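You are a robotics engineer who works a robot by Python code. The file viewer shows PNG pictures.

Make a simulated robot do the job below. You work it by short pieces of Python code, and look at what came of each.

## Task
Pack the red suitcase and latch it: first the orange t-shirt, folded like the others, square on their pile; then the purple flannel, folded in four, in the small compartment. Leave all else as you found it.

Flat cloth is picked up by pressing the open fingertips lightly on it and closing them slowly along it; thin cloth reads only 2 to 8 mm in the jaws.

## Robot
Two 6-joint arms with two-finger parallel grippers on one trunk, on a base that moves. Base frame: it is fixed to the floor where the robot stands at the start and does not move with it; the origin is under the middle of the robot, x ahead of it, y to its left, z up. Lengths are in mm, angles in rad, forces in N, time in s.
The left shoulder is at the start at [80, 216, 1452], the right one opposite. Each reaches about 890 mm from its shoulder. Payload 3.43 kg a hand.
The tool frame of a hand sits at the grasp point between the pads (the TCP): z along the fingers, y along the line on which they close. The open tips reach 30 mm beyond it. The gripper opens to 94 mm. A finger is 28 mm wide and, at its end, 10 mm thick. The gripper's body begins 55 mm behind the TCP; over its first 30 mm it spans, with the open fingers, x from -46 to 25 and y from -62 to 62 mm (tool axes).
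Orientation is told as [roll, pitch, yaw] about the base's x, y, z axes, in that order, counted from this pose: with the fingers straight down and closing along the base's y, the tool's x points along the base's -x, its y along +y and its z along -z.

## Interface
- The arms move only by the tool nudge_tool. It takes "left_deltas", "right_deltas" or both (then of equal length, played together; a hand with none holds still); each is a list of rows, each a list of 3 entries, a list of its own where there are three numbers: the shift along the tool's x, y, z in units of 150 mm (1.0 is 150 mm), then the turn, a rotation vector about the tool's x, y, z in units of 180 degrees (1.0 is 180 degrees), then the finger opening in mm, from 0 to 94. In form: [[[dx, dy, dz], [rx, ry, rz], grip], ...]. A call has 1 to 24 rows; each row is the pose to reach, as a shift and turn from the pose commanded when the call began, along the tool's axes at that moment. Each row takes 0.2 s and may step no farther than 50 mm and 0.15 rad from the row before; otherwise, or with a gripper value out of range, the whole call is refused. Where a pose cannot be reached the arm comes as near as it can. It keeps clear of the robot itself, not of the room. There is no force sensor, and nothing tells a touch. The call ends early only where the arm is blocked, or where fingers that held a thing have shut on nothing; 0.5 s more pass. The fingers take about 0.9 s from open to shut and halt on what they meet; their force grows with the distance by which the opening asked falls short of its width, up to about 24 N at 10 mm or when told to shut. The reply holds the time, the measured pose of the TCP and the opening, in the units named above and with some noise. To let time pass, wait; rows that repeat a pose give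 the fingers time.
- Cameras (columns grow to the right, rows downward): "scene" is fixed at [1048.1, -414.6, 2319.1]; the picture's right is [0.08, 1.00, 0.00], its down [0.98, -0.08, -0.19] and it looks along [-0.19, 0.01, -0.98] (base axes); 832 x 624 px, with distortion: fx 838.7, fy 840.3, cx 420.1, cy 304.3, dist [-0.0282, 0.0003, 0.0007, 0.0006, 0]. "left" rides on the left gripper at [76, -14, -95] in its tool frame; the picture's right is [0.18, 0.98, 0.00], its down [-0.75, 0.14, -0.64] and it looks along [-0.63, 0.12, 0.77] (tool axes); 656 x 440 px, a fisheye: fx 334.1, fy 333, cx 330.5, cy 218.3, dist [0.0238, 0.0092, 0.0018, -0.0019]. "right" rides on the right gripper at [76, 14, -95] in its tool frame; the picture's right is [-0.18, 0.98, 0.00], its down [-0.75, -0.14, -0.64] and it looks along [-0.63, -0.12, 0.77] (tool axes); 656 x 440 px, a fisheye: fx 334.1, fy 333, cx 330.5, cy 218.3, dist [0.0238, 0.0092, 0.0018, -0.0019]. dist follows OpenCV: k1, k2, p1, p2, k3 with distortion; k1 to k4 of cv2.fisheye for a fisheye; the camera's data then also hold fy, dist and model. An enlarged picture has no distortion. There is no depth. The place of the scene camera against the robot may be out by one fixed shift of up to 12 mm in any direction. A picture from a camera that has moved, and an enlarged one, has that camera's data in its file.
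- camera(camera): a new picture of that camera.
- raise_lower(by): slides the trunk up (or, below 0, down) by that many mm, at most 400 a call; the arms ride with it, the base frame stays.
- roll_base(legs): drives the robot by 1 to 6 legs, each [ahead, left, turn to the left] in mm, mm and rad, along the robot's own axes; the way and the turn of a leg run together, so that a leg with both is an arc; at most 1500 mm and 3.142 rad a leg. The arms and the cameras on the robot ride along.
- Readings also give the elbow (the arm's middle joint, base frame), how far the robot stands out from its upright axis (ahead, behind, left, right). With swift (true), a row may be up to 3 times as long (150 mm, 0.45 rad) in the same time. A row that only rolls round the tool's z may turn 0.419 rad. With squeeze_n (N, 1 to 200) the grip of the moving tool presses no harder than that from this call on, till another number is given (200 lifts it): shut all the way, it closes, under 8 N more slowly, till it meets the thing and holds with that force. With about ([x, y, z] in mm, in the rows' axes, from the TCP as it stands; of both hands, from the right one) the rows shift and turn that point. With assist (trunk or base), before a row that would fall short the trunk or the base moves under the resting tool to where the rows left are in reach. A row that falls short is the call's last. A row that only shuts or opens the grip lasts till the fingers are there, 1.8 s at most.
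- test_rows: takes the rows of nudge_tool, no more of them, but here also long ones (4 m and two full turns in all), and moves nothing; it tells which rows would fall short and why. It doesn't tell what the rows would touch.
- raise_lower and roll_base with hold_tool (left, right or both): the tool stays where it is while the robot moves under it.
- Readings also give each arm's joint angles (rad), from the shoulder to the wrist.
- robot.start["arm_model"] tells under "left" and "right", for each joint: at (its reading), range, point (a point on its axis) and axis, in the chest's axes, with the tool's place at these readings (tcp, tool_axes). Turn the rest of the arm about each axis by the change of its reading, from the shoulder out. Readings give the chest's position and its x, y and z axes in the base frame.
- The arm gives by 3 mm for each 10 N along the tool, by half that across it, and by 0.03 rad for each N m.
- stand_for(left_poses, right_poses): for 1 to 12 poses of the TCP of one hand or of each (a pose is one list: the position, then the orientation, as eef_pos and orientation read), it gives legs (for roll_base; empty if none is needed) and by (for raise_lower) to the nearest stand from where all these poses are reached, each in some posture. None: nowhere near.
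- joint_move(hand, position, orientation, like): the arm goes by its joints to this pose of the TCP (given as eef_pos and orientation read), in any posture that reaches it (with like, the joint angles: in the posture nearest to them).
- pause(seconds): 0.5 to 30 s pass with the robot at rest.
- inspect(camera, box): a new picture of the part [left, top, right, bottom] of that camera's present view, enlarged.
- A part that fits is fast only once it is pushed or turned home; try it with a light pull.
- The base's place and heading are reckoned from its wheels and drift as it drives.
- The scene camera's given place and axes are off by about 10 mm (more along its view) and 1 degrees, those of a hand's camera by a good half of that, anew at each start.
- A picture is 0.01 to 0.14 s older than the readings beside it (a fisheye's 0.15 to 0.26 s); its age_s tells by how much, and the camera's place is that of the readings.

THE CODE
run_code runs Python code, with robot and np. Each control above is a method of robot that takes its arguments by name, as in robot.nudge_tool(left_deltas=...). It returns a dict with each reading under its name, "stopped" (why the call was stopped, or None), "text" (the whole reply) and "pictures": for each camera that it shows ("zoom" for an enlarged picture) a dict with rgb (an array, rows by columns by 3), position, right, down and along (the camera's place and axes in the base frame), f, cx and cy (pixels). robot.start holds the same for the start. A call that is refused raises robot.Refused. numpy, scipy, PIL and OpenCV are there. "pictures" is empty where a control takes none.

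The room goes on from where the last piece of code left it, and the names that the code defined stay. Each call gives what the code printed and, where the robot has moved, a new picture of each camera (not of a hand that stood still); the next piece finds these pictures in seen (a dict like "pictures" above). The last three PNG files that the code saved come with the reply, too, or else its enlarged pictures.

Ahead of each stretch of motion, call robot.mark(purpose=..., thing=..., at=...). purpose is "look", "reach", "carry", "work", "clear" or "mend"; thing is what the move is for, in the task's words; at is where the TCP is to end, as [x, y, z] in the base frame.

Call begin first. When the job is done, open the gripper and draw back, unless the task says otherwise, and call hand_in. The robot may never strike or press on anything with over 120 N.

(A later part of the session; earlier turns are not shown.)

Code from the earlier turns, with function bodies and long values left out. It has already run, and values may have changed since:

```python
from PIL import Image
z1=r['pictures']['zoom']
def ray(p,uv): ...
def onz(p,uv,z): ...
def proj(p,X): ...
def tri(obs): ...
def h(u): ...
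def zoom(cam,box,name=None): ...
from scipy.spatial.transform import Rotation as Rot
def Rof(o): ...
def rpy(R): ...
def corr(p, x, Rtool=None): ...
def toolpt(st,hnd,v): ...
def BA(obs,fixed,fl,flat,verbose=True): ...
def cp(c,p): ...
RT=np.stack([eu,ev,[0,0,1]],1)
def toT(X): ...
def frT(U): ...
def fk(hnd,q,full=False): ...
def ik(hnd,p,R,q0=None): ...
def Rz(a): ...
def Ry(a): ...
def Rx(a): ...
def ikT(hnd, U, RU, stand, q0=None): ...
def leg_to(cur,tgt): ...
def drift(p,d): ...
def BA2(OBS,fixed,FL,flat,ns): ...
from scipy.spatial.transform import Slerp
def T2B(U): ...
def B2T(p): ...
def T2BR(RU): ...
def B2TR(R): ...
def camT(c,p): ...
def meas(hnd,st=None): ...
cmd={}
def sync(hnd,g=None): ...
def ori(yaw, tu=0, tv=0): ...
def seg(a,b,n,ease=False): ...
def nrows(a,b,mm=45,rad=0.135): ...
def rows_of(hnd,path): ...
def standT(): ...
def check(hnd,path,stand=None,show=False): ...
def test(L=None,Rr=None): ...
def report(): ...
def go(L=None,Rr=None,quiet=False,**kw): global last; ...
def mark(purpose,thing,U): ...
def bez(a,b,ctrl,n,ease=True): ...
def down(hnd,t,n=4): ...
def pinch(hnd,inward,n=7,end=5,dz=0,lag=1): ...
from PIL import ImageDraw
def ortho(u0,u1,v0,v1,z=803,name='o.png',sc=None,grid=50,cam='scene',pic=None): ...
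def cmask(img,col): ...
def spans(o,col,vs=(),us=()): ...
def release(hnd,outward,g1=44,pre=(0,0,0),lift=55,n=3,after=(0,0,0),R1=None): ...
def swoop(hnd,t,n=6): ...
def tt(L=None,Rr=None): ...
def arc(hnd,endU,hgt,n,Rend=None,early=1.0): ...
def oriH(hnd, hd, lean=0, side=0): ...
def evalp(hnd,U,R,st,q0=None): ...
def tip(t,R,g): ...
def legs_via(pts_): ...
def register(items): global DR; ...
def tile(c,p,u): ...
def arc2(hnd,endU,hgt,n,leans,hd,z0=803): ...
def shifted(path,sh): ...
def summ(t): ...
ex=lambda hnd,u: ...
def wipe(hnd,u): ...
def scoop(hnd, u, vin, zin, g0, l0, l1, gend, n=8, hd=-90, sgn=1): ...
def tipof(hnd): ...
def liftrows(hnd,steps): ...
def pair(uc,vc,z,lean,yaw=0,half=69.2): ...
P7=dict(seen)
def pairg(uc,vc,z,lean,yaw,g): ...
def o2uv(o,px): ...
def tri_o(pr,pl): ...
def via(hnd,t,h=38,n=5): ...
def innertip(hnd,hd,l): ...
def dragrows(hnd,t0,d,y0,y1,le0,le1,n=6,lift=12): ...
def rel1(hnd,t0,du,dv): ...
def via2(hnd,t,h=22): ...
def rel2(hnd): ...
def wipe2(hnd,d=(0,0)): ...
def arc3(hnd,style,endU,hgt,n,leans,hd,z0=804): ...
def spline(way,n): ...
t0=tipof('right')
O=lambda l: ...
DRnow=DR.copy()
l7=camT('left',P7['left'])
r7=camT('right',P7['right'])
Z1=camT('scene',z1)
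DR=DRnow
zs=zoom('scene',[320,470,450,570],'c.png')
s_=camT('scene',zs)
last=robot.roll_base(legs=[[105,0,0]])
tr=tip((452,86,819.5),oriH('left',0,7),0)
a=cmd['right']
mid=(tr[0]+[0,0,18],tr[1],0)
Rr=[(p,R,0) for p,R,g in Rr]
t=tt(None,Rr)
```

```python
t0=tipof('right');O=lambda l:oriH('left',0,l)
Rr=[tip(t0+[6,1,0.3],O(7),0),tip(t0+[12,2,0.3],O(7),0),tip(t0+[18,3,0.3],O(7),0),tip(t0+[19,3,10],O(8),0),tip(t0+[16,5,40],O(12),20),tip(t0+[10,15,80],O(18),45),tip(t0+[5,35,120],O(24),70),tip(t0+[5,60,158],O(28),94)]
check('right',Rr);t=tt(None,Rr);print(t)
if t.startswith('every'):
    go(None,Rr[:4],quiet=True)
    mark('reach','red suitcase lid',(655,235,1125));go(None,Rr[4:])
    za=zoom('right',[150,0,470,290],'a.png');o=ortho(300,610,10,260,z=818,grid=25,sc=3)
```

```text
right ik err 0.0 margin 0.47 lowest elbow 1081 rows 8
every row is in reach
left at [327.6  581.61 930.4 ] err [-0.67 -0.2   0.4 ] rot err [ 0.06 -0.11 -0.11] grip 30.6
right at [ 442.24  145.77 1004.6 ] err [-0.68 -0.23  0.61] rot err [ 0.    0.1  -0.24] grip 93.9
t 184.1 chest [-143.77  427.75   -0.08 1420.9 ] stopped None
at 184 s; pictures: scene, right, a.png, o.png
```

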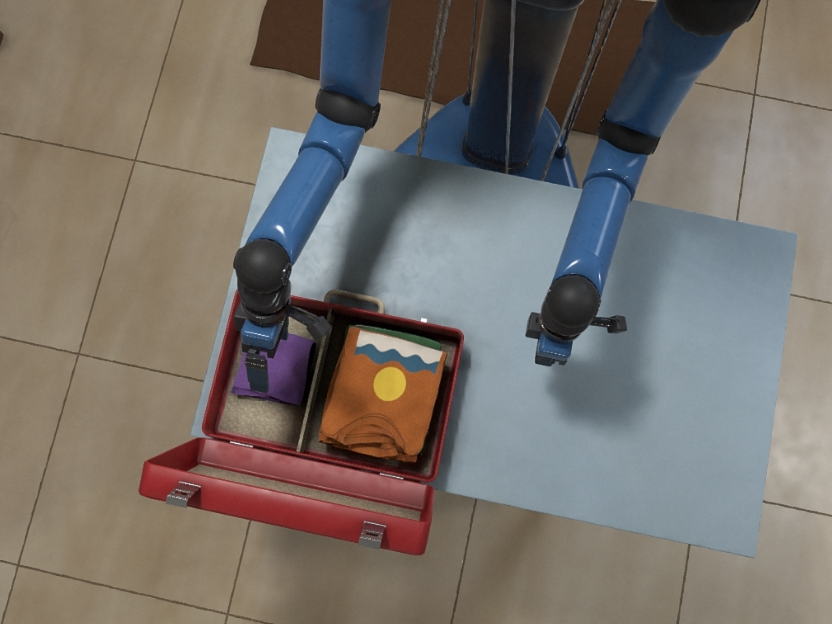

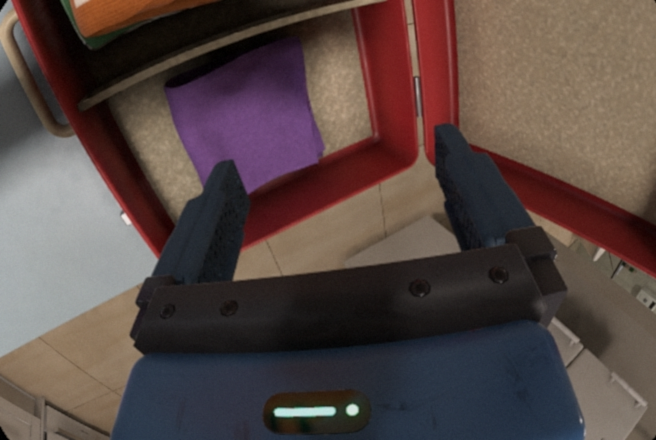

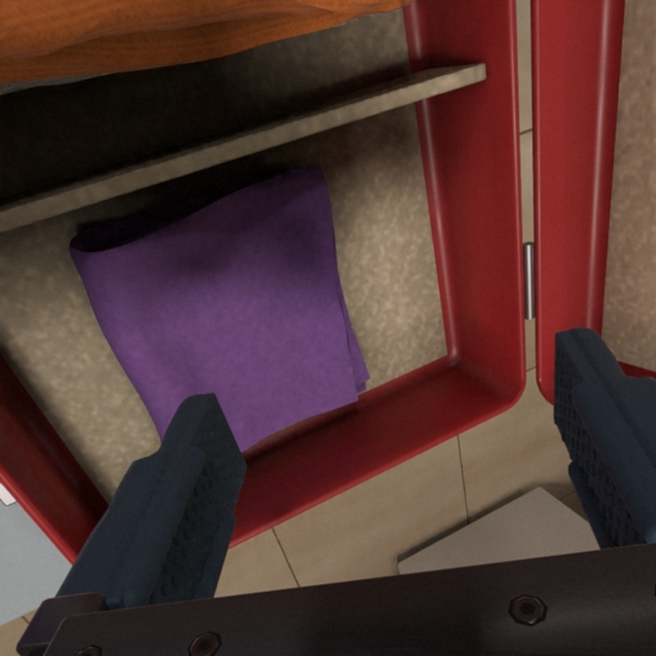

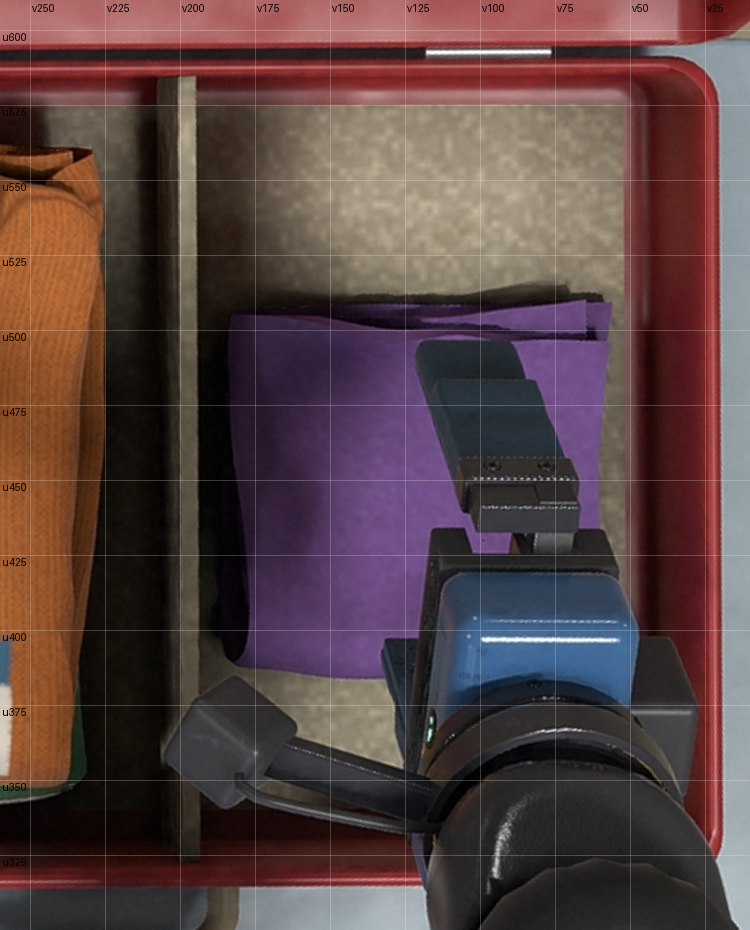

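```python
cr=camT('right',seen['right'])
print('hinge',onz(cr,(417,97),872),'catch',onz(cr,(126,217),856))
HG=np.array([590.5,872.]);LL=267.;DL=50.
def lidP(th): return HG+LL*np.array([-np.cos(np.radians(th)),np.sin(np.radians(th))])
def ac(lam): l=np.radians(lam);return np.array([np.sin(l),-np.cos(l)]),np.array([np.cos(l),np.sin(l)])
VL=236.
def P3(x,v=None): return np.array([x[0],VL if v is None else v,x[1]])
a_,c_=ac(32);ctr=lidP(100.1)+53*a_+18.5*c_;print(ctr)
pre=ctr-78*a_
t0=tipof('right')
W_=spline([[*t0,0,28],[490,190,1085,0,36],[555,225,1160,0,36],[*P3(pre),0,32]],8)
Rr=[tip(w[:3],oriH('left',w[3],w[4]),94) for w in W_]
check('right',Rr);t=tt(None,Rr);print(t)
if t.startswith('every'):
    mark('reach','red suitcase lid',P3(ctr));go(None,Rr)
```

```text
hinge [[594.89 110.31 872.  ]] catch [[321.48 108.18 856.  ]]
[ 681.1  1099.72]
right ik err 0.0 margin 0.27 lowest elbow 1082 rows 8
every row is in reach
left at [327.93 581.91 930.1 ] err [-0.34  0.11  0.1 ] rot err [ 0.06 -0.11 -0.  ] grip 30.6
right at [ 624.53  236.07 1191.2 ] err [ 0.67  0.07 -0.11] rot err [-0.    0.09  0.16] grip 93.9
t 186.8 chest [-143.18  428.23   -0.08 1420.9 ] stopped None
at 187 s; pictures: scene, right
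```

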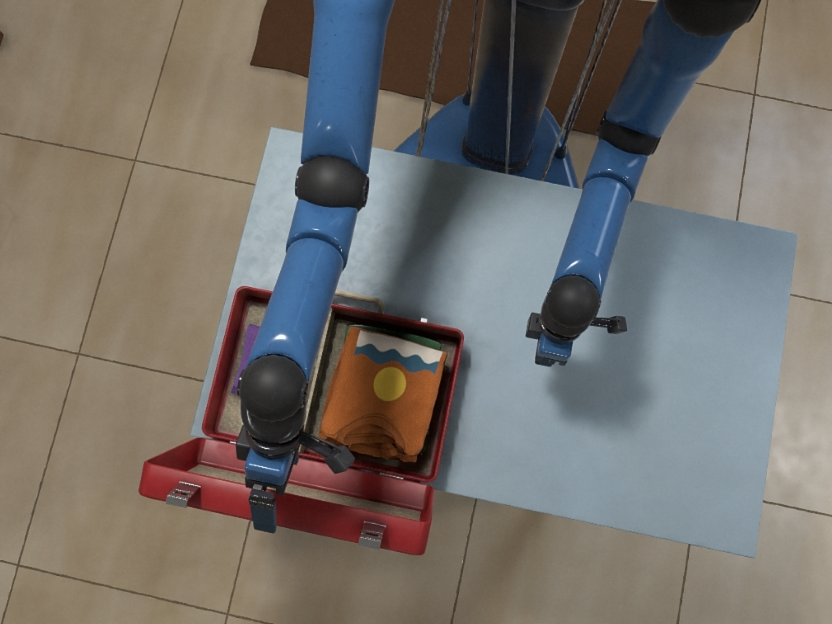

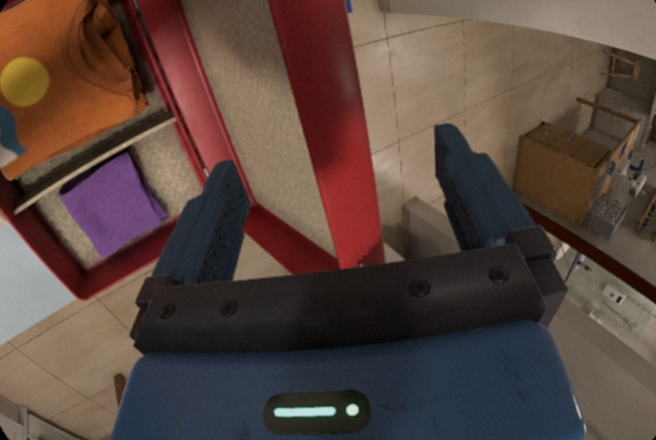

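```python
P11=dict(seen)
cr=camT('right',P11['right'])
print('rim',onz(cr,[(270,10),(313,160),(335,255)],1134),'outer',onz(cr,[(348,20),(372,160),(382,240)],1122))
s_=camT('scene',zoom('scene',[150,410,450,570]))
print('div near',onz(cr,(14,211),855),'div far',onz(cr,(176,121),855),'sun',onz(cr,(25,82),872))
print(onz(camT('scene',P11['scene']),[(331,309),(300,451),(390,383)],np.array([855,855,872])))
```

```text
rim [[ 641.92  309.46 1134.  ]
 [ 644.08  224.52 1134.  ]
 [ 642.19  146.35 1134.  ]] outer [[ 690.41  292.84 1122.  ]
 [ 691.46  197.27 1122.  ]
 [ 691.13  119.13 1122.  ]]
div near [[336.94 204.59 855.  ]] div far [[588.55 202.08 855.  ]] sun [[446.74 332.69 872.  ]]
[[330.8  202.66 855.  ]
 [582.2  206.56 855.  ]
 [438.15 333.45 872.  ]]
at 187 s; pictures: 310_zoom.png
```

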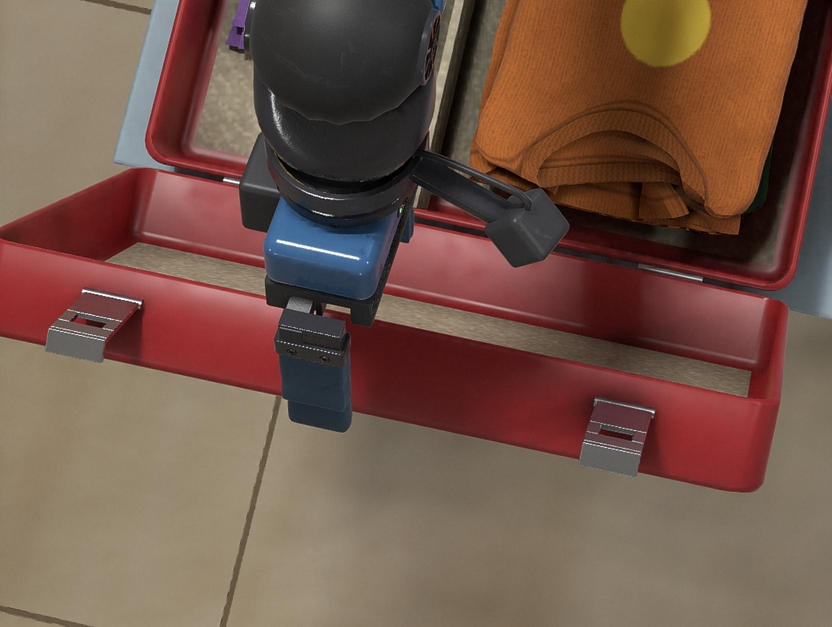

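```python
def shiftreg(du,dv):
    global DR
    old={hnd:(T2B(cmd[hnd][0]),T2BR(cmd[hnd][1]),cmd[hnd][2]) for hnd in cmd}
    d=RT@np.array([du,dv,0.]);DR=DR+[d[0],d[1],0]
    for hnd,(p,R,g) in old.items(): cmd[hnd]=(B2T(p),B2TR(R),g)
shiftreg(-5,0)
def fork(th,s0=18,gap=3):
    lam=np.interp(th,[20,100],[50,32]);d=np.radians(lam-(90-th));a,c=ac(lam)
    sP=s0+max(0,DL*np.sin(d));g=DL*np.cos(d)+10 if d>0 else min(94,(DL+10+s0*np.sin(-d))/np.cos(d))
    return tip(P3(lidP(th)+sP*a+(g/2-gap)*c),oriH('left',0,lam),g)
f0=fork(100.1,gap=5);a=cmd['right']
Rr=seg(a,(f0[0],f0[1],94),3)+[(f0[0],f0[1],70),(f0[0],f0[1],f0[2]),f0]
R2=[fork(th) for th in (98,94,88,81,74,67,60,52,44,36,29,22,16,11,8)]
for p,R,g in R2: print(p,round(g))
check('right',Rr+R2);t=tt(None,Rr+R2);print(t)
if t.startswith('every'):
    go(None,Rr,quiet=True)
    mark('work','red suitcase lid',R2[-1][0]);go(None,R2[:7])
    za=zoom('right',[170,40,490,290],'a.png')
```

```text
[ 656.37  236.   1130.43] 48
[ 637.48  236.   1135.06] 50
[ 608.67  236.   1139.61] 52
[ 574.72  236.   1141.25] 54
[ 540.86  236.   1138.9 ] 56
[ 507.6   236.   1132.62] 58
[ 475.42  236.   1122.5 ] 59
[ 440.55  236.   1106.42] 60
[ 409.4   236.   1085.14] 60
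[ 385.43  236.   1057.83] 63
[ 368.06  236.   1031.67] 66
[ 354.33  236.   1003.87] 69
[346.41 236.   979.24] 74
[342.54 236.   958.46] 79
[341.33 236.   945.98] 82
right ik err 0.0 margin 0.43 lowest elbow 1057 rows 21
every row is in reach
left at [321.94 581.73 930.8 ] err [-1.33 -0.08  0.8 ] rot err [ 0.   -0.11 -0.  ] grip 30.6
right at [ 474.25  235.95 1122.4 ] err [-1.17 -0.05 -0.1 ] rot err [0.11 0.09 0.11] grip 58.2
t 191.0 chest [-149.87  427.95   -0.08 1420.9 ] stopped None
at 191 s; pictures: scene, right, a.png
```

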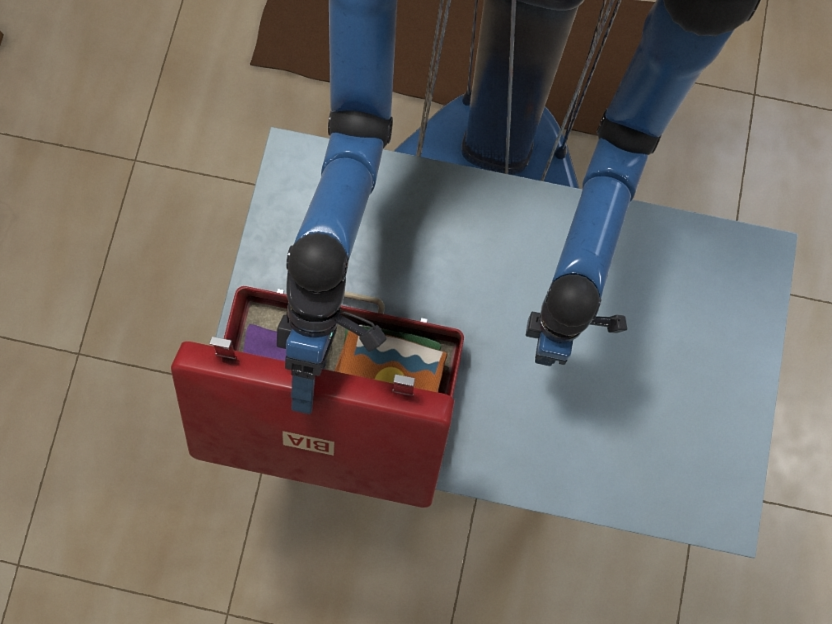

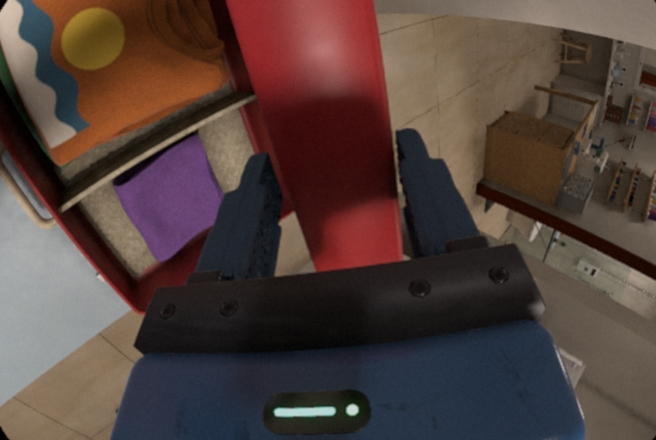

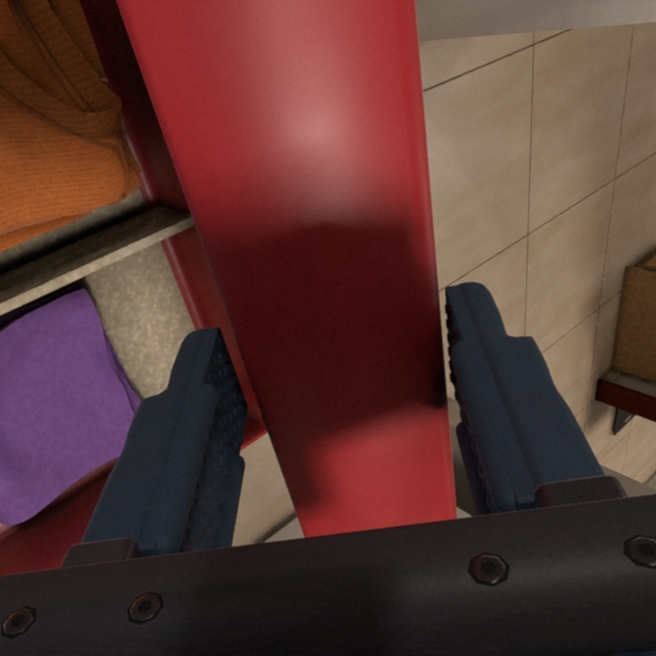

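```python
report()
print(len(R2))
for r in R2: print(np.round(r[0]), r[2])
from PIL import Image
for c in ('scene','right','left'):
    p=robot.camera(camera=c)['pictures'][c]
    Image.fromarray(p['rgb']).save(f'/tmp/now_{c}.png')
```

```text
left at [321.94 581.73 930.8 ] err [-1.33 -0.08  0.8 ] rot err [ 0.   -0.11 -0.  ] grip 30.6
right at [ 474.25  235.95 1122.4 ] err [-1.17 -0.05 -0.1 ] rot err [0.11 0.09 0.11] grip 58.2
t 191.0 chest [-149.87  427.95   -0.08 1420.9 ] stopped None
15
[ 656.  236. 1130.] 48.048621316259336
[ 637.  236. 1135.] 49.74721766937551
[ 609.  236. 1140.] 52.075539097265306
[ 575.  236. 1141.] 54.44086358397369
[ 541.  236. 1139.] 56.40806969037777
[ 508.  236. 1133.] 57.95953442615637
[ 475.  236. 1122.] 59.0813591723832
[ 441.  236. 1106.] 59.82464296247522
[ 409.  236. 1085.] 60.45782648576122
[ 385.  236. 1058.] 62.93345139524126
[ 368.  236. 1032.] 65.74835692952418
[ 354.  236. 1004.] 69.25634822919758
[346. 236. 979.] 73.69229304591646
[343. 236. 958.] 78.57880699854906
[341. 236. 946.] 81.99835253609368
at 191 s; pictures: now_scene.png, now_right.png, now_left.png
```

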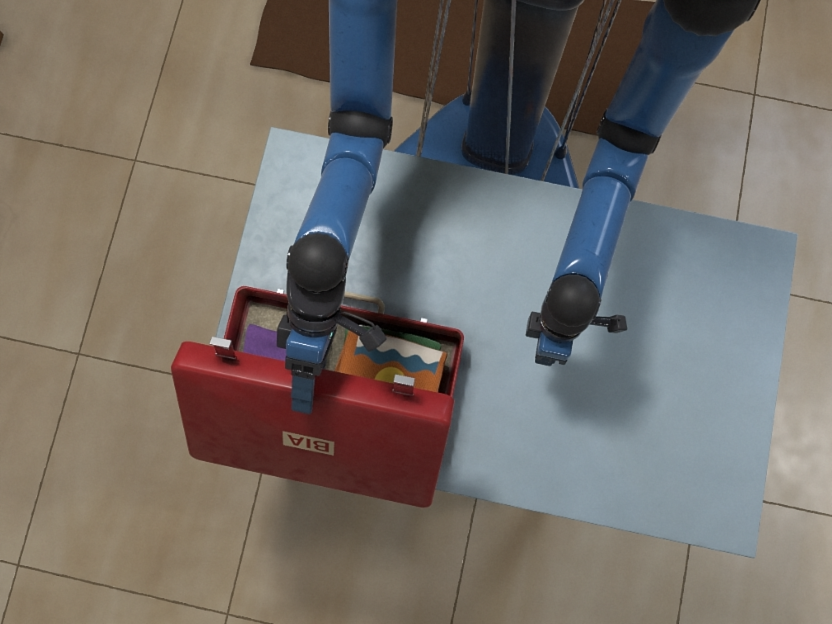

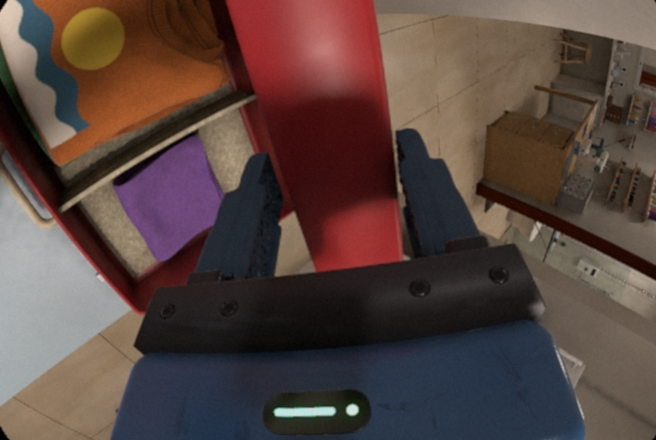

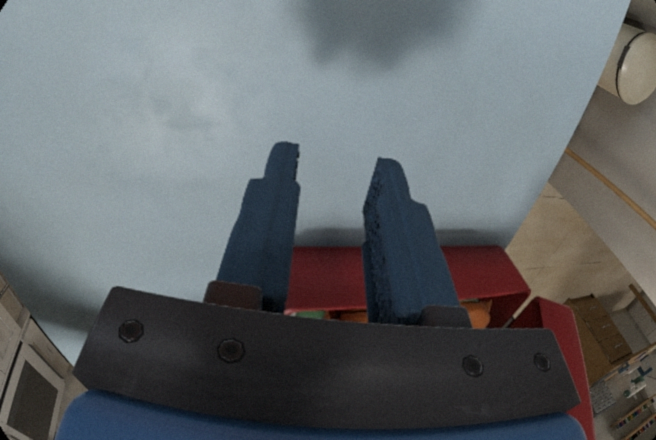

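```python
print(tt(None,R2[7:]))
mark('work','suitcase lid',R2[-1][0])
go(None,R2[7:])
```

```text
every row is in reach
left at [322.2  581.91 930.5 ] err [-1.07  0.1   0.5 ] rot err [ 0.   -0.11 -0.  ] grip 30.6
right at [341.09 236.04 945.  ] err [-0.25  0.04 -0.98] rot err [-0.11 -0.31  0.16] grip 81.9
t 193.0 chest [-149.41  428.18   -0.08 1420.9 ] stopped None
at 193 s; pictures: scene, right
```

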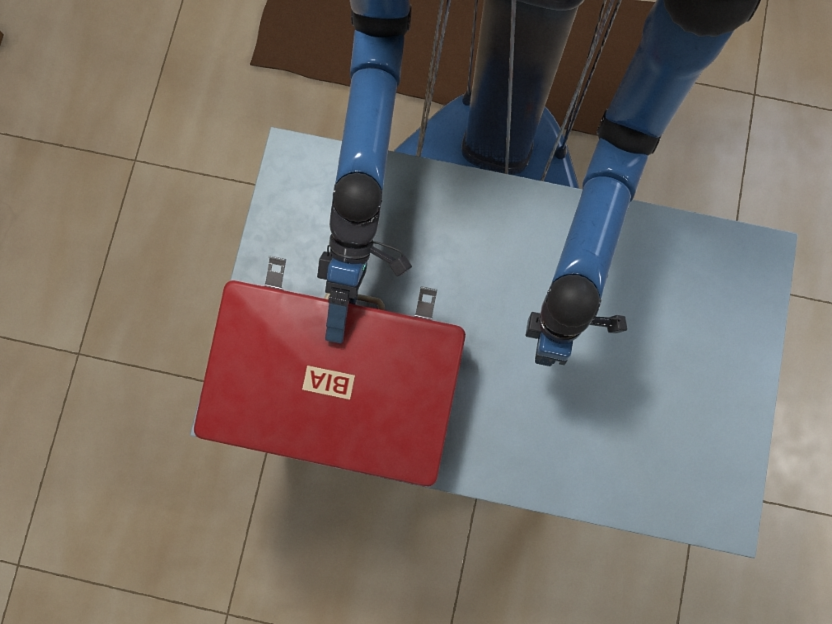

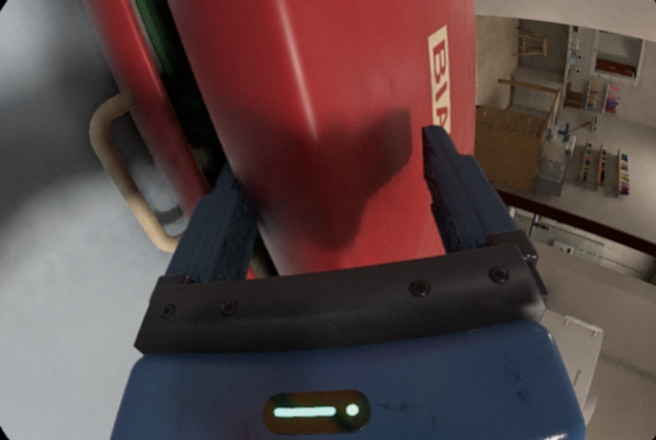

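```python
a_,c_=ac(50)
Rf=oriH('left',0,50)
def padpose(x,g,v=236,R=Rf):   # near finger's pad tip at x=(u,z)
    return tip(P3(np.array(x,float)+c_*g/2,v),R,g)
p,R,g=cmd['right']
print('near pad tip now',(p+R[:,2]*30)[[0,2]]-c_*g/2)
P=[padpose(x,g) for x,g in [((335,889),86),((331,884),90),((327,880),92),((323,877),92),((319,875),92),((312,875),92),((298,880),92),((280,890),92)]]
print(tt(None,P))
mark('work','suitcase lid',P[-1][0])
go(None,P)
```

```text
near pad tip now [337.96 895.29]
every row is in reach
left at [322.11 581.88 930.6 ] err [-1.17  0.08  0.6 ] rot err [ 0.   -0.11 -0.  ] grip 30.6
right at [286.68 235.78 944.6 ] err [ 0.09 -0.22  0.08] rot err [-0.11 -0.19  0.16] grip 91.8
t 195.0 chest [-149.51  428.15   -0.08 1420.9 ] stopped None
at 195 s; pictures: scene, right
```

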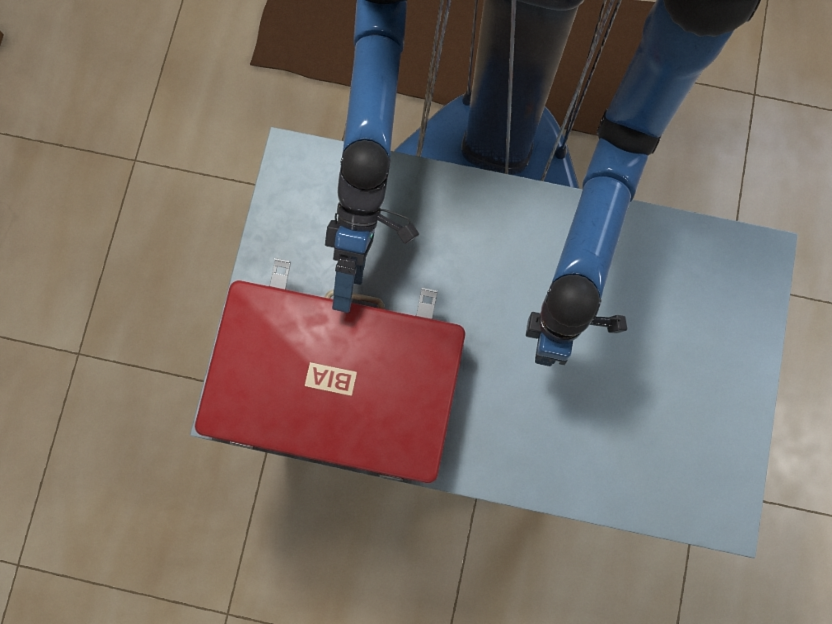

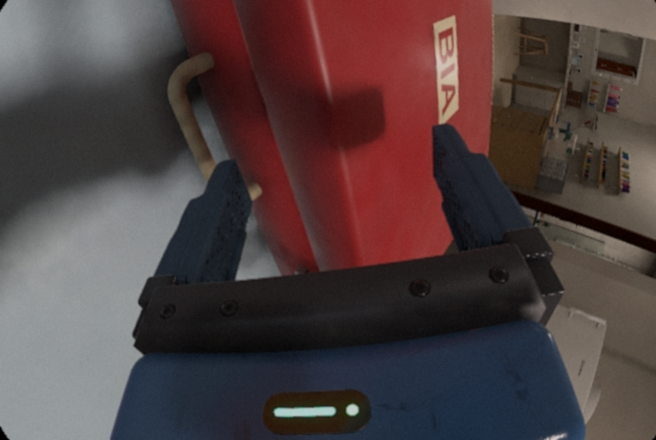

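```python
o=ortho(230,380,20,460,z=895,name='/tmp/o1.png',grid=20)
z1=zoom('scene',[255,245,315,300],'/tmp/z1.png')
z2=zoom('scene',[398,278,458,333],'/tmp/z2.png')
print(camT('scene',z1)['position'])
```

```text
[ 564.89  414.69 2309.74]
at 195 s; pictures: o1.png, z1.png, z2.png
```

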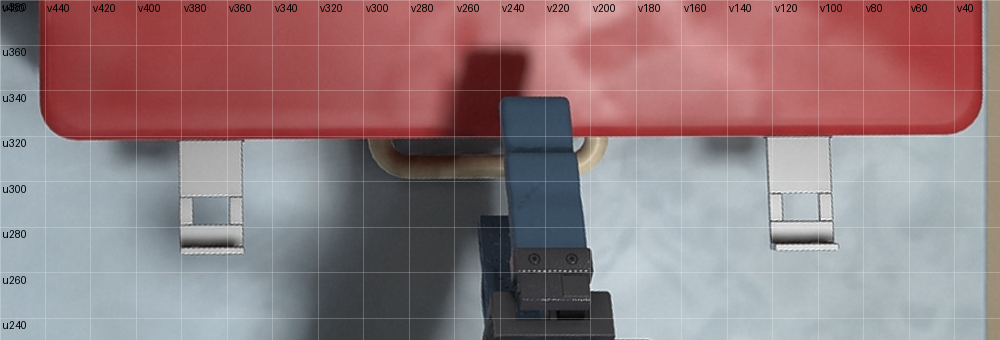

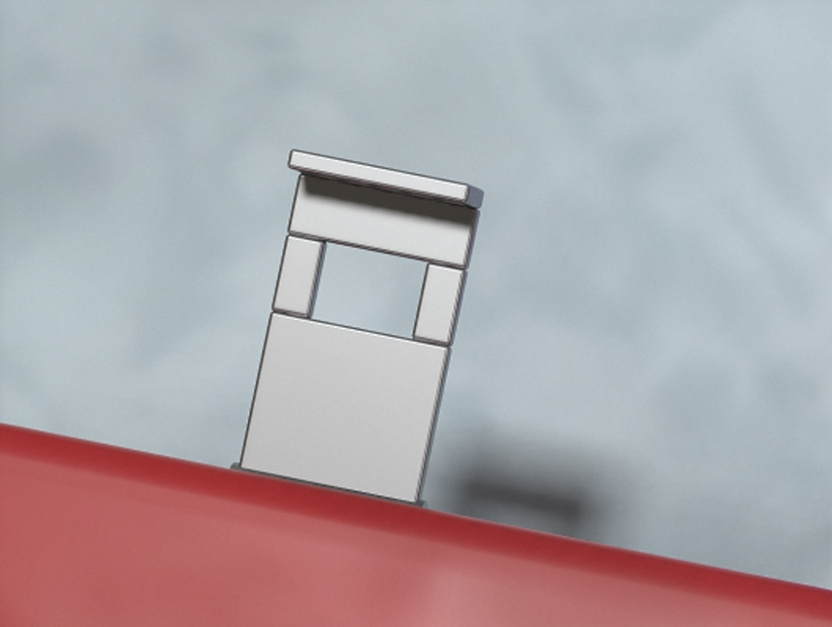

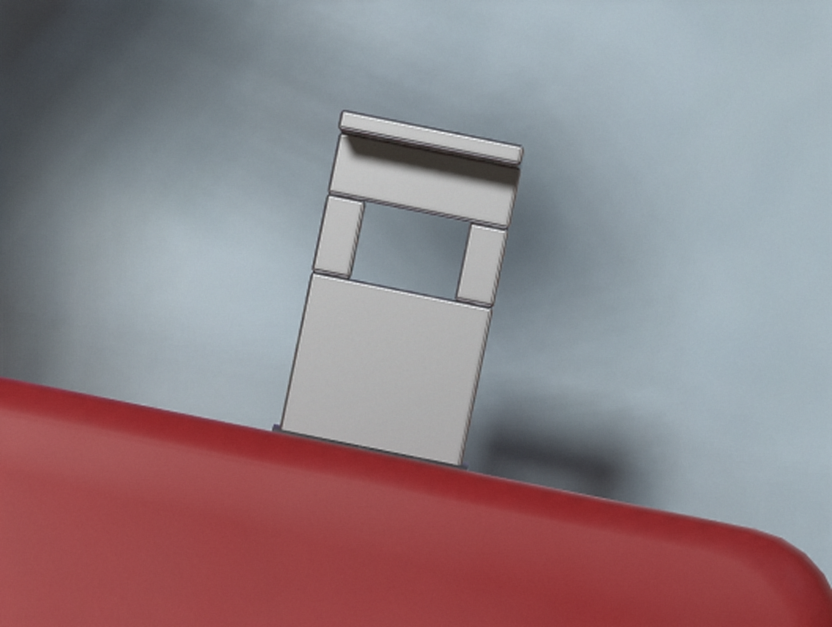

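```python
print(standT())
HH=np.array([318.5,886.])
def lipP(phi,H=None,r=48.,h=11.5):
    H=HH if H is None else H
    f=np.radians(phi);return H+r*np.array([-np.sin(f),-np.cos(f)])+h*np.array([-np.cos(f),np.sin(f)])
for ph in (98,80,60,40,20,0): print(ph,lipP(ph))
for lam in (50,60,65):
  for v,hd in ((108,0),(368,0),(368,10)):
    R=oriH('left',hd,lam)
    path=[tip(P3((270,930),v),R,0),tip(P3((268,880),v),R,0),tip(P3((310,838),v),R,0)]
    print(lam,v,hd,tt(None,path)[:230]);check('right',path)
for t,hd,lean,side in (((400,240,912),0,10,-15),((400,240,912),-30,20,0),((390,240,912),-40,20,0),((380,200,912),-40,25,0)):
    path=[tip(t,oriH('left',hd,lean,side),0)]
    print(t,hd,lean,side,tt(path,None)[:200]);check('left',path,show=True)
```

```text
(np.float64(-149.50992091763166), np.float64(428.1542835403422), np.float64(-0.08281455542882507), np.float64(1420.9))
98 [272.57 904.07]
80 [269.23 888.99]
60 [271.18 871.96]
40 [278.84 856.62]
20 [291.28 844.83]
0 [307. 838.]
50 108 0 right hand would fall short: row 1, 2 (row 1: the arm would meet the robot's body; short by 13.0 mm and 0.0 rad; another posture of the arm reaches the last pose; with assist the robot looks for a place from which the rows are in 
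right ik err 0.0 margin 0.44 lowest elbow 1064 rows 3
50 368 0 every row is in reach
right ik err 0.0 margin 0.48 lowest elbow 1059 rows 3
50 368 10 every row is in reach
right ik err 0.0 margin 0.47 lowest elbow 1061 rows 3
60 108 0 right hand would fall short: row 1, 2, 3 (row 1: the arm would meet the robot's body; short by 28.0 mm and 0.035 rad; another posture of the arm reaches the last pose; with assist the robot looks for a place from which the rows ar
right ik err 0.0 margin 0.51 lowest elbow 1066 rows 3
60 368 0 every row is in reach
right ik err 0.0 margin 0.15 lowest elbow 1060 rows 3
60 368 10 every row is in reach
right ik err 0.0 margin 0.46 lowest elbow 1063 rows 3
65 108 0 right hand would fall short: row 1, 2, 3 (row 1: the arm would meet the robot's body; short by 34.0 mm and 0.07 rad; another posture of the arm reaches the last pose; with assist the robot looks for a place from which the rows are
right ik err 0.0 margin 0.56 lowest elbow 1066 rows 3
65 368 0 right hand would fall short: row 3 (row 3: joint 6 at its end (1 is at the shoulder); short by 11.0 mm and 0.0 rad; another posture of the arm reaches the last pose; with assist the robot looks for a place from which the rows are 
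right ik err 3.7 margin 0.00 lowest elbow 1060 rows 3
65 368 10 every row is in reach
right ik err 0.0 margin 0.15 lowest elbow 1063 rows 3
(400, 240, 912) 0 10 -15 every row is in reach
0 [394.79 247.65 940.54] 0.0 0.59 [-0.6   0.52  0.    1.2   0.09 -1.42 -0.86] elbow [ 111.88  502.24 1124.84]
left ik err 0.0 margin 0.59 lowest elbow 1125 rows 1
(400, 240, 912) -30 20 0 every row is in reach
0 [391.11 245.13 940.19] 0.0 0.62 [-0.67  0.49  0.    1.24 -0.08 -1.39 -1.34] elbow [  96.62  497.9  1118.85]
left ik err 0.0 margin 0.62 lowest elbow 1119 rows 1
(390, 240, 912) -40 20 0 every row is in reach
0 [382.14 246.6  940.19] 0.0 0.61 [-0.65  0.46  0.    1.29 -0.01 -1.4  -1.53] elbow [  91.91  505.94 1113.04]
left ik err 0.0 margin 0.61 lowest elbow 1113 rows 1
(380, 200, 912) -40 25 0 every row is in reach
0 [370.29 208.15 939.19] 0.0 0.72 [-0.73  0.47  0.    1.26 -0.05 -1.29 -1.46] elbow [  83.14  494.88 1113.95]
left ik err 0.0 margin 0.72 lowest elbow 1114 rows 1
at 195 s; pictures: scene
```

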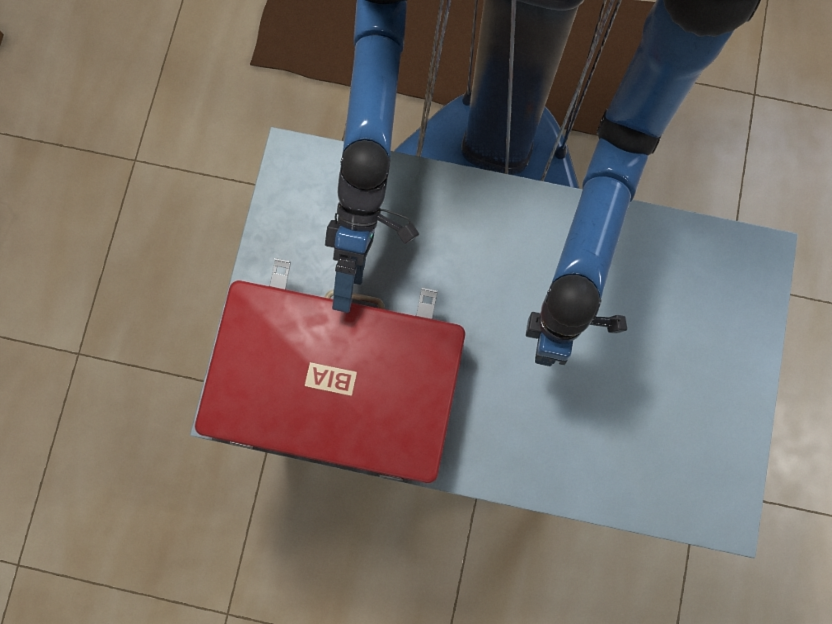

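```python
def elb(hnd,path,stand):
    q=np.array(last[hnd+'_joint angles']);out=[]
    for p,R,g in path:
        q,e,mg=ikT(hnd,p,R,stand,q);el=Rz(stand[2])@fk(hnd,q,True)[2][3]
        out.append((round(e,1),round(mg,2),int(np.hypot(el[0],el[1]))))
    return out
st=np.array(standT())
def hp(v,hd,l0=35,l1=60):
    return [tip(P3((272,925),v),oriH('left',hd,l0),0),tip(P3((268,880),v),oriH('left',hd,(l0+l1)/2),0),tip(P3((310,838),v),oriH('left',hd,l1),0)]
for back,dz in ((0,0),(0,40),(0,80),(50,0),(80,0),(110,0)):
    s=st+[-back,0,0,dz]
    for hd in (0,-10):
        print(back,dz,hd,elb('right',hp(108,hd),s))
    print('   h2',elb('right',hp(368,0),s),'left',elb('left',[tip((390,240,912),oriH('left',-30,20),0)],s))
for hd in (0,-10,-15,-20):
    for l0,l1 in ((30,55),(35,60)):
        print(hd,l0,l1,tt(None,hp(108,hd,l0,l1))[:120])
```

```text
0 0 0 [(np.float64(0.0), np.float64(0.42), 193), (np.float64(0.0), np.float64(0.58), 172), (np.float64(0.0), np.float64(0.82), 184)]
0 0 -10 [(np.float64(0.0), np.float64(0.4), 197), (np.float64(0.0), np.float64(0.56), 186), (np.float64(0.0), np.float64(0.8), 195)]
   h2 [(np.float64(0.0), np.float64(0.49), 245), (np.float64(0.0), np.float64(0.54), 271), (np.float64(0.0), np.float64(0.15), 254)] left [(np.float64(0.0), np.float64(0.6), 249)]
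0 40 0 [(np.float64(0.0), np.float64(0.53), 191), (np.float64(0.0), np.float64(0.72), 174), (np.float64(0.0), np.float64(0.87), 191)]
0 40 -10 [(np.float64(0.0), np.float64(0.52), 196), (np.float64(0.0), np.float64(0.7), 187), (np.float64(0.0), np.float64(0.84), 198)]
   h2 [(np.float64(0.0), np.float64(0.6), 247), (np.float64(0.0), np.float64(0.45), 267), (np.float64(1.9), np.float64(0.0), 245)] left [(np.float64(0.0), np.float64(0.73), 250)]
0 80 0 [(np.float64(0.0), np.float64(0.66), 192), (np.float64(0.0), np.float64(0.79), 178), (np.float64(0.0), np.float64(0.93), 202)]
0 80 -10 [(np.float64(0.0), np.float64(0.65), 196), (np.float64(0.0), np.float64(0.77), 189), (np.float64(0.0), np.float64(0.9), 205)]
   h2 [(np.float64(0.0), np.float64(0.73), 247), (np.float64(0.0), np.float64(0.34), 261), (np.float64(16.1), np.float64(0.0), 237)] left [(np.float64(0.0), np.float64(0.87), 253)]
50 0 0 [(np.float64(0.0), np.float64(0.53), 217), (np.float64(0.0), np.float64(0.67), 195), (np.float64(0.0), np.float64(0.94), 208)]
50 0 -10 [(np.float64(0.0), np.float64(0.52), 217), (np.float64(0.0), np.float64(0.65), 200), (np.float64(0.0), np.float64(0.92), 210)]
   h2 [(np.float64(0.0), np.float64(0.6), 228), (np.float64(0.0), np.float64(0.67), 244), (np.float64(0.0), np.float64(0.26), 233)] left [(np.float64(0.0), np.float64(0.69), 281)]
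80 0 0 [(np.float64(0.0), np.float64(0.6), 233), (np.float64(0.0), np.float64(0.73), 209), (np.float64(0.0), np.float64(1.02), 223)]
80 0 -10 [(np.float64(0.0), np.float64(0.59), 230), (np.float64(0.0), np.float64(0.72), 210), (np.float64(0.0), np.float64(1.0), 221)]
   h2 [(np.float64(0.0), np.float64(0.68), 225), (np.float64(0.0), np.float64(0.73), 233), (np.float64(0.0), np.float64(0.32), 226)] left [(np.float64(0.0), np.float64(0.76), 303)]
110 0 0 [(np.float64(0.0), np.float64(0.69), 250), (np.float64(0.0), np.float64(0.81), 224), (np.float64(0.0), np.float64(1.1), 239)]
110 0 -10 [(np.float64(0.0), np.float64(0.68), 246), (np.float64(0.0), np.float64(0.79), 222), (np.float64(0.0), np.float64(1.08), 234)]
   h2 [(np.float64(0.0), np.float64(0.7), 226), (np.float64(0.0), np.float64(0.78), 226), (np.float64(0.0), np.float64(0.36), 224)] left [(np.float64(0.0), np.float64(0.65), 329)]
0 30 55 every row is in reach
0 35 60 right hand would fall short: row 2 (row 2: the arm would meet the robot's body; short by 7.0 mm and 0.035 rad; another p
-10 30 55 every row is in reach
-10 35 60 every row is in reach
-15 30 55 every row is in reach
-15 35 60 every row is in reach
-20 30 55 every row is in reach
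-20 35 60 every row is in reach
at 195 s; pictures: scene
```

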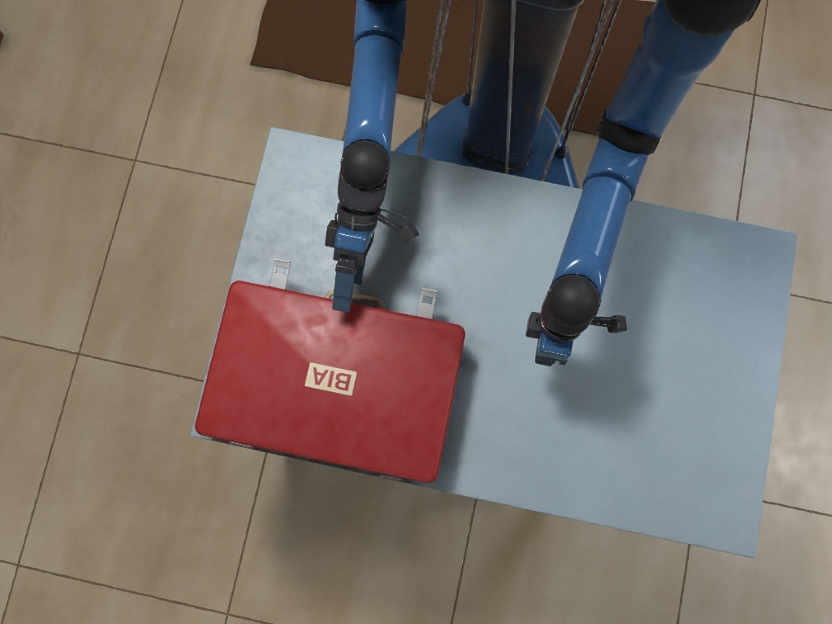

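```python
RL=oriH('left',0,0,-12)
l0=cmd['left'];r0=cmd['right']
tl0=tipof('left');tr0=tipof('right');print(tl0,tr0)
wl=spline([list(tl0)+[0],[345,545,945,0],[385,465,965,0],[408,395,948,0],[410,380,930,0]],8)
sl=Slerp([0,1],Rot.from_matrix([l0[1],RL]))
L=[tip(w[:3],sl(min(1,(i+1)/6)).as_matrix(),30+min(1,(i+1)/6)*20) for i,w in enumerate(wl)]
L+=[tip((410,380,924),RL,50),tip((410,380,920),RL,50)]
wr=spline([list(tr0)+[0],[298,262,942,0],[282,320,944,0],[271,360,932,0],[269,368,920,0]],8)
leans=[47,43,39,35,31,27,25,24];gs=[70,45,20,0,0,0,0,0]
Rr=[tip(w[:3],oriH('left',0,l),g) for w,l,g in zip(wr,leans,gs)]
Rr+=[Rr[-1]]*2
for p,R,g in L: print(np.round(p+R[:,2]*30),g)
for p,R,g in Rr: print(np.round(p+R[:,2]*30),g)
t=tt(L,Rr);print(t);check('left',L);check('right',Rr)
def arc(v,phis,H=None,hd=0,off=2.,r=48.,h=11.5):
    out=[]
    for ph in phis:
        lam=np.interp(ph,[0,20,40,60,80,98],[60,53,43,34,27,24]);a,c=ac(lam)
        out.append(tip(P3(lipP(ph,H,r,h)-off*c,v),oriH('left',hd,lam),0))
    return out
A2=arc(368,[98,84,70,56,42,30,20,10,0,-5])
print(tt(L+[L[-1]]*10,Rr+A2))
```

```text
[328.38 581.91 900.44] [309.57 236.   925.24]
[336. 564. 928.] 33.333333333333336
[346. 543. 946.] 36.666666666666664
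[359. 518. 956.] 40.0
[374. 489. 963.] 43.33333333333333
[387. 460. 965.] 46.66666666666667
[398. 430. 960.] 50
[407. 401. 951.] 50
[410. 380. 930.] 50
[410. 380. 924.] 50
[410. 380. 920.] 50
[303. 250. 937.] 70
[297. 266. 942.] 45
[291. 284. 943.] 20
[287. 303. 944.] 0
[282. 321. 944.] 0
[276. 340. 941.] 0
[272. 357. 934.] 0
[269. 368. 920.] 0
[269. 368. 920.] 0
[269. 368. 920.] 0
every row is in reach
left ik err 0.0 margin 0.05 lowest elbow 1061 rows 10
right ik err 0.0 margin 0.39 lowest elbow 1057 rows 10
every row is in reach
at 195 s; pictures: scene
```

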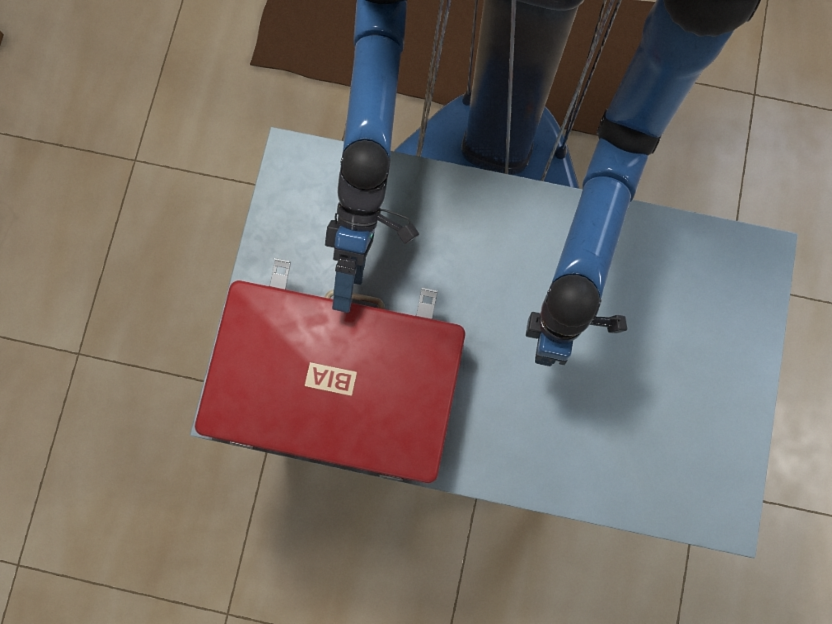

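```python
wl=spline([list(tl0)+[0],[350,545,932,0],[390,465,950,0],[408,400,942,0],[410,380,930,0]],8)
fr=[.03,.1,.25,.42,.6,.78,.92,1]
L=[tip(w[:3],sl(f).as_matrix(),30+f*20) for f,w in zip(fr,wl)]
L+=[tip((410,380,924),RL,50),tip((410,380,920),RL,50)]
check('left',L);t=tt(L,Rr);print(t)
if t.startswith('every'):
    mark('reach','suitcase latch (left one), other hand steadying the lid',Rr[-1][0])
    go(L,Rr)
```

```text
left ik err 0.0 margin 0.12 lowest elbow 1061 rows 10
every row is in reach
left at [408.77 385.29 952.7 ] err [-1.23 -0.95  3.36] rot err [ 0.03 -0.11 -0.1 ] grip 48.3
right at [256.22 367.94 946.9 ] err [-0.58 -0.06 -0.51] rot err [-0.23 -0.01 -0.24] grip 0.0
t 197.3 chest [-150.23  428.47   -0.08 1421.1 ] stopped None
at 197 s; pictures: scene, right, left
```

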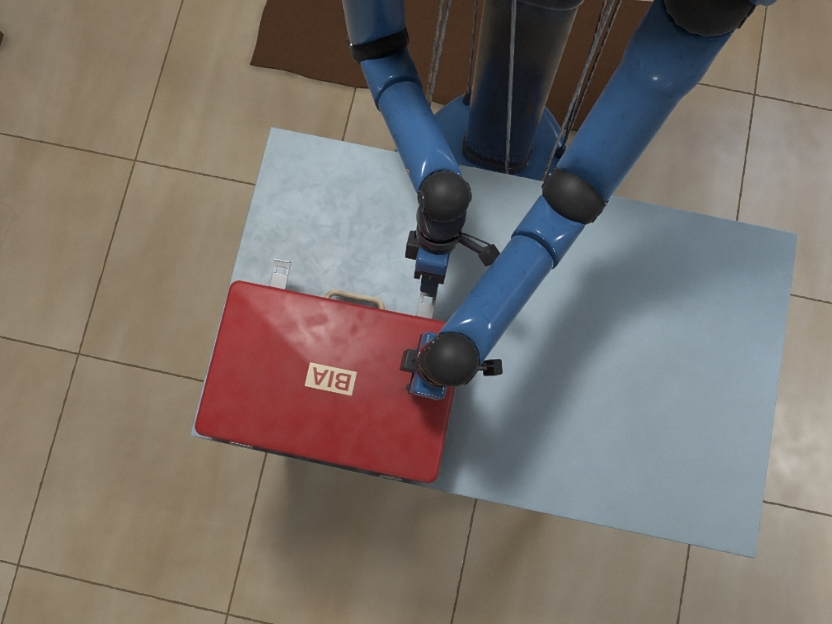

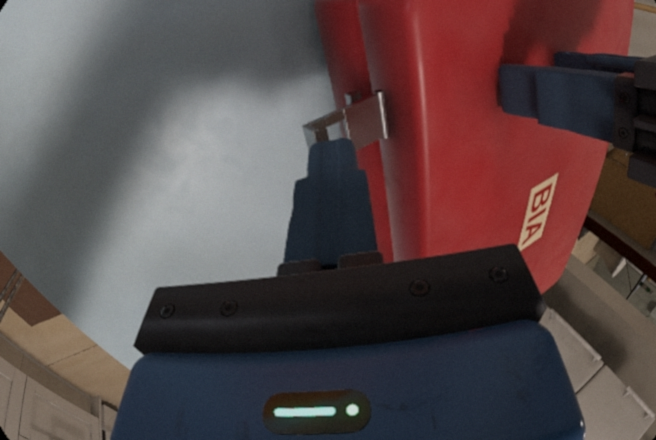

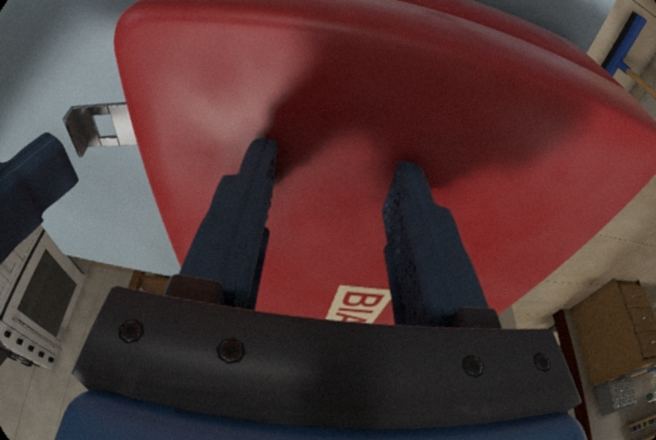

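```python
zr=zoom('right',[285,65,415,175]);zl=zoom('left',[30,75,170,190])
cr=camT('right',zr);cl=camT('left',zl)
def hasp_lines(v,phi,H,r=49.5,h=11.5):
    f=np.radians(phi);e=np.array([-np.sin(f),-np.cos(f)]);n=np.array([-np.cos(f),np.sin(f)])
    out=[]
    for vv in (v-14,v+14):
        out.append([P3(H+1.5*n,vv),P3(H+r*e+1.5*n,vv),P3(H+r*e+h*n,vv)])
    out.append([out[0][2],out[1][2]]);out.append([out[0][0],out[1][0]])
    return out
def overlay(pic,cam,lines,name):
    im=Image.fromarray(pic['rgb']);dr=ImageDraw.Draw(im)
    for ln in lines:
        q=proj(cam,ln);dr.line([tuple(x) for x in q],fill=(0,255,0),width=1)
    im.save(name)
overlay(zr,cr,hasp_lines(368,98,HH),'/tmp/zr.png');overlay(zl,cl,hasp_lines(368,98,HH),'/tmp/zl.png')
print(zr['rgb'].shape,zl['rgb'].shape,cr['position'],cl['position'])
```

```text
(656, 656, 3) (656, 656, 3) [ 227.87  449.86 1048.97] [ 394.72  475.31 1023.32]
at 197 s; pictures: zr.png, zl.png
```

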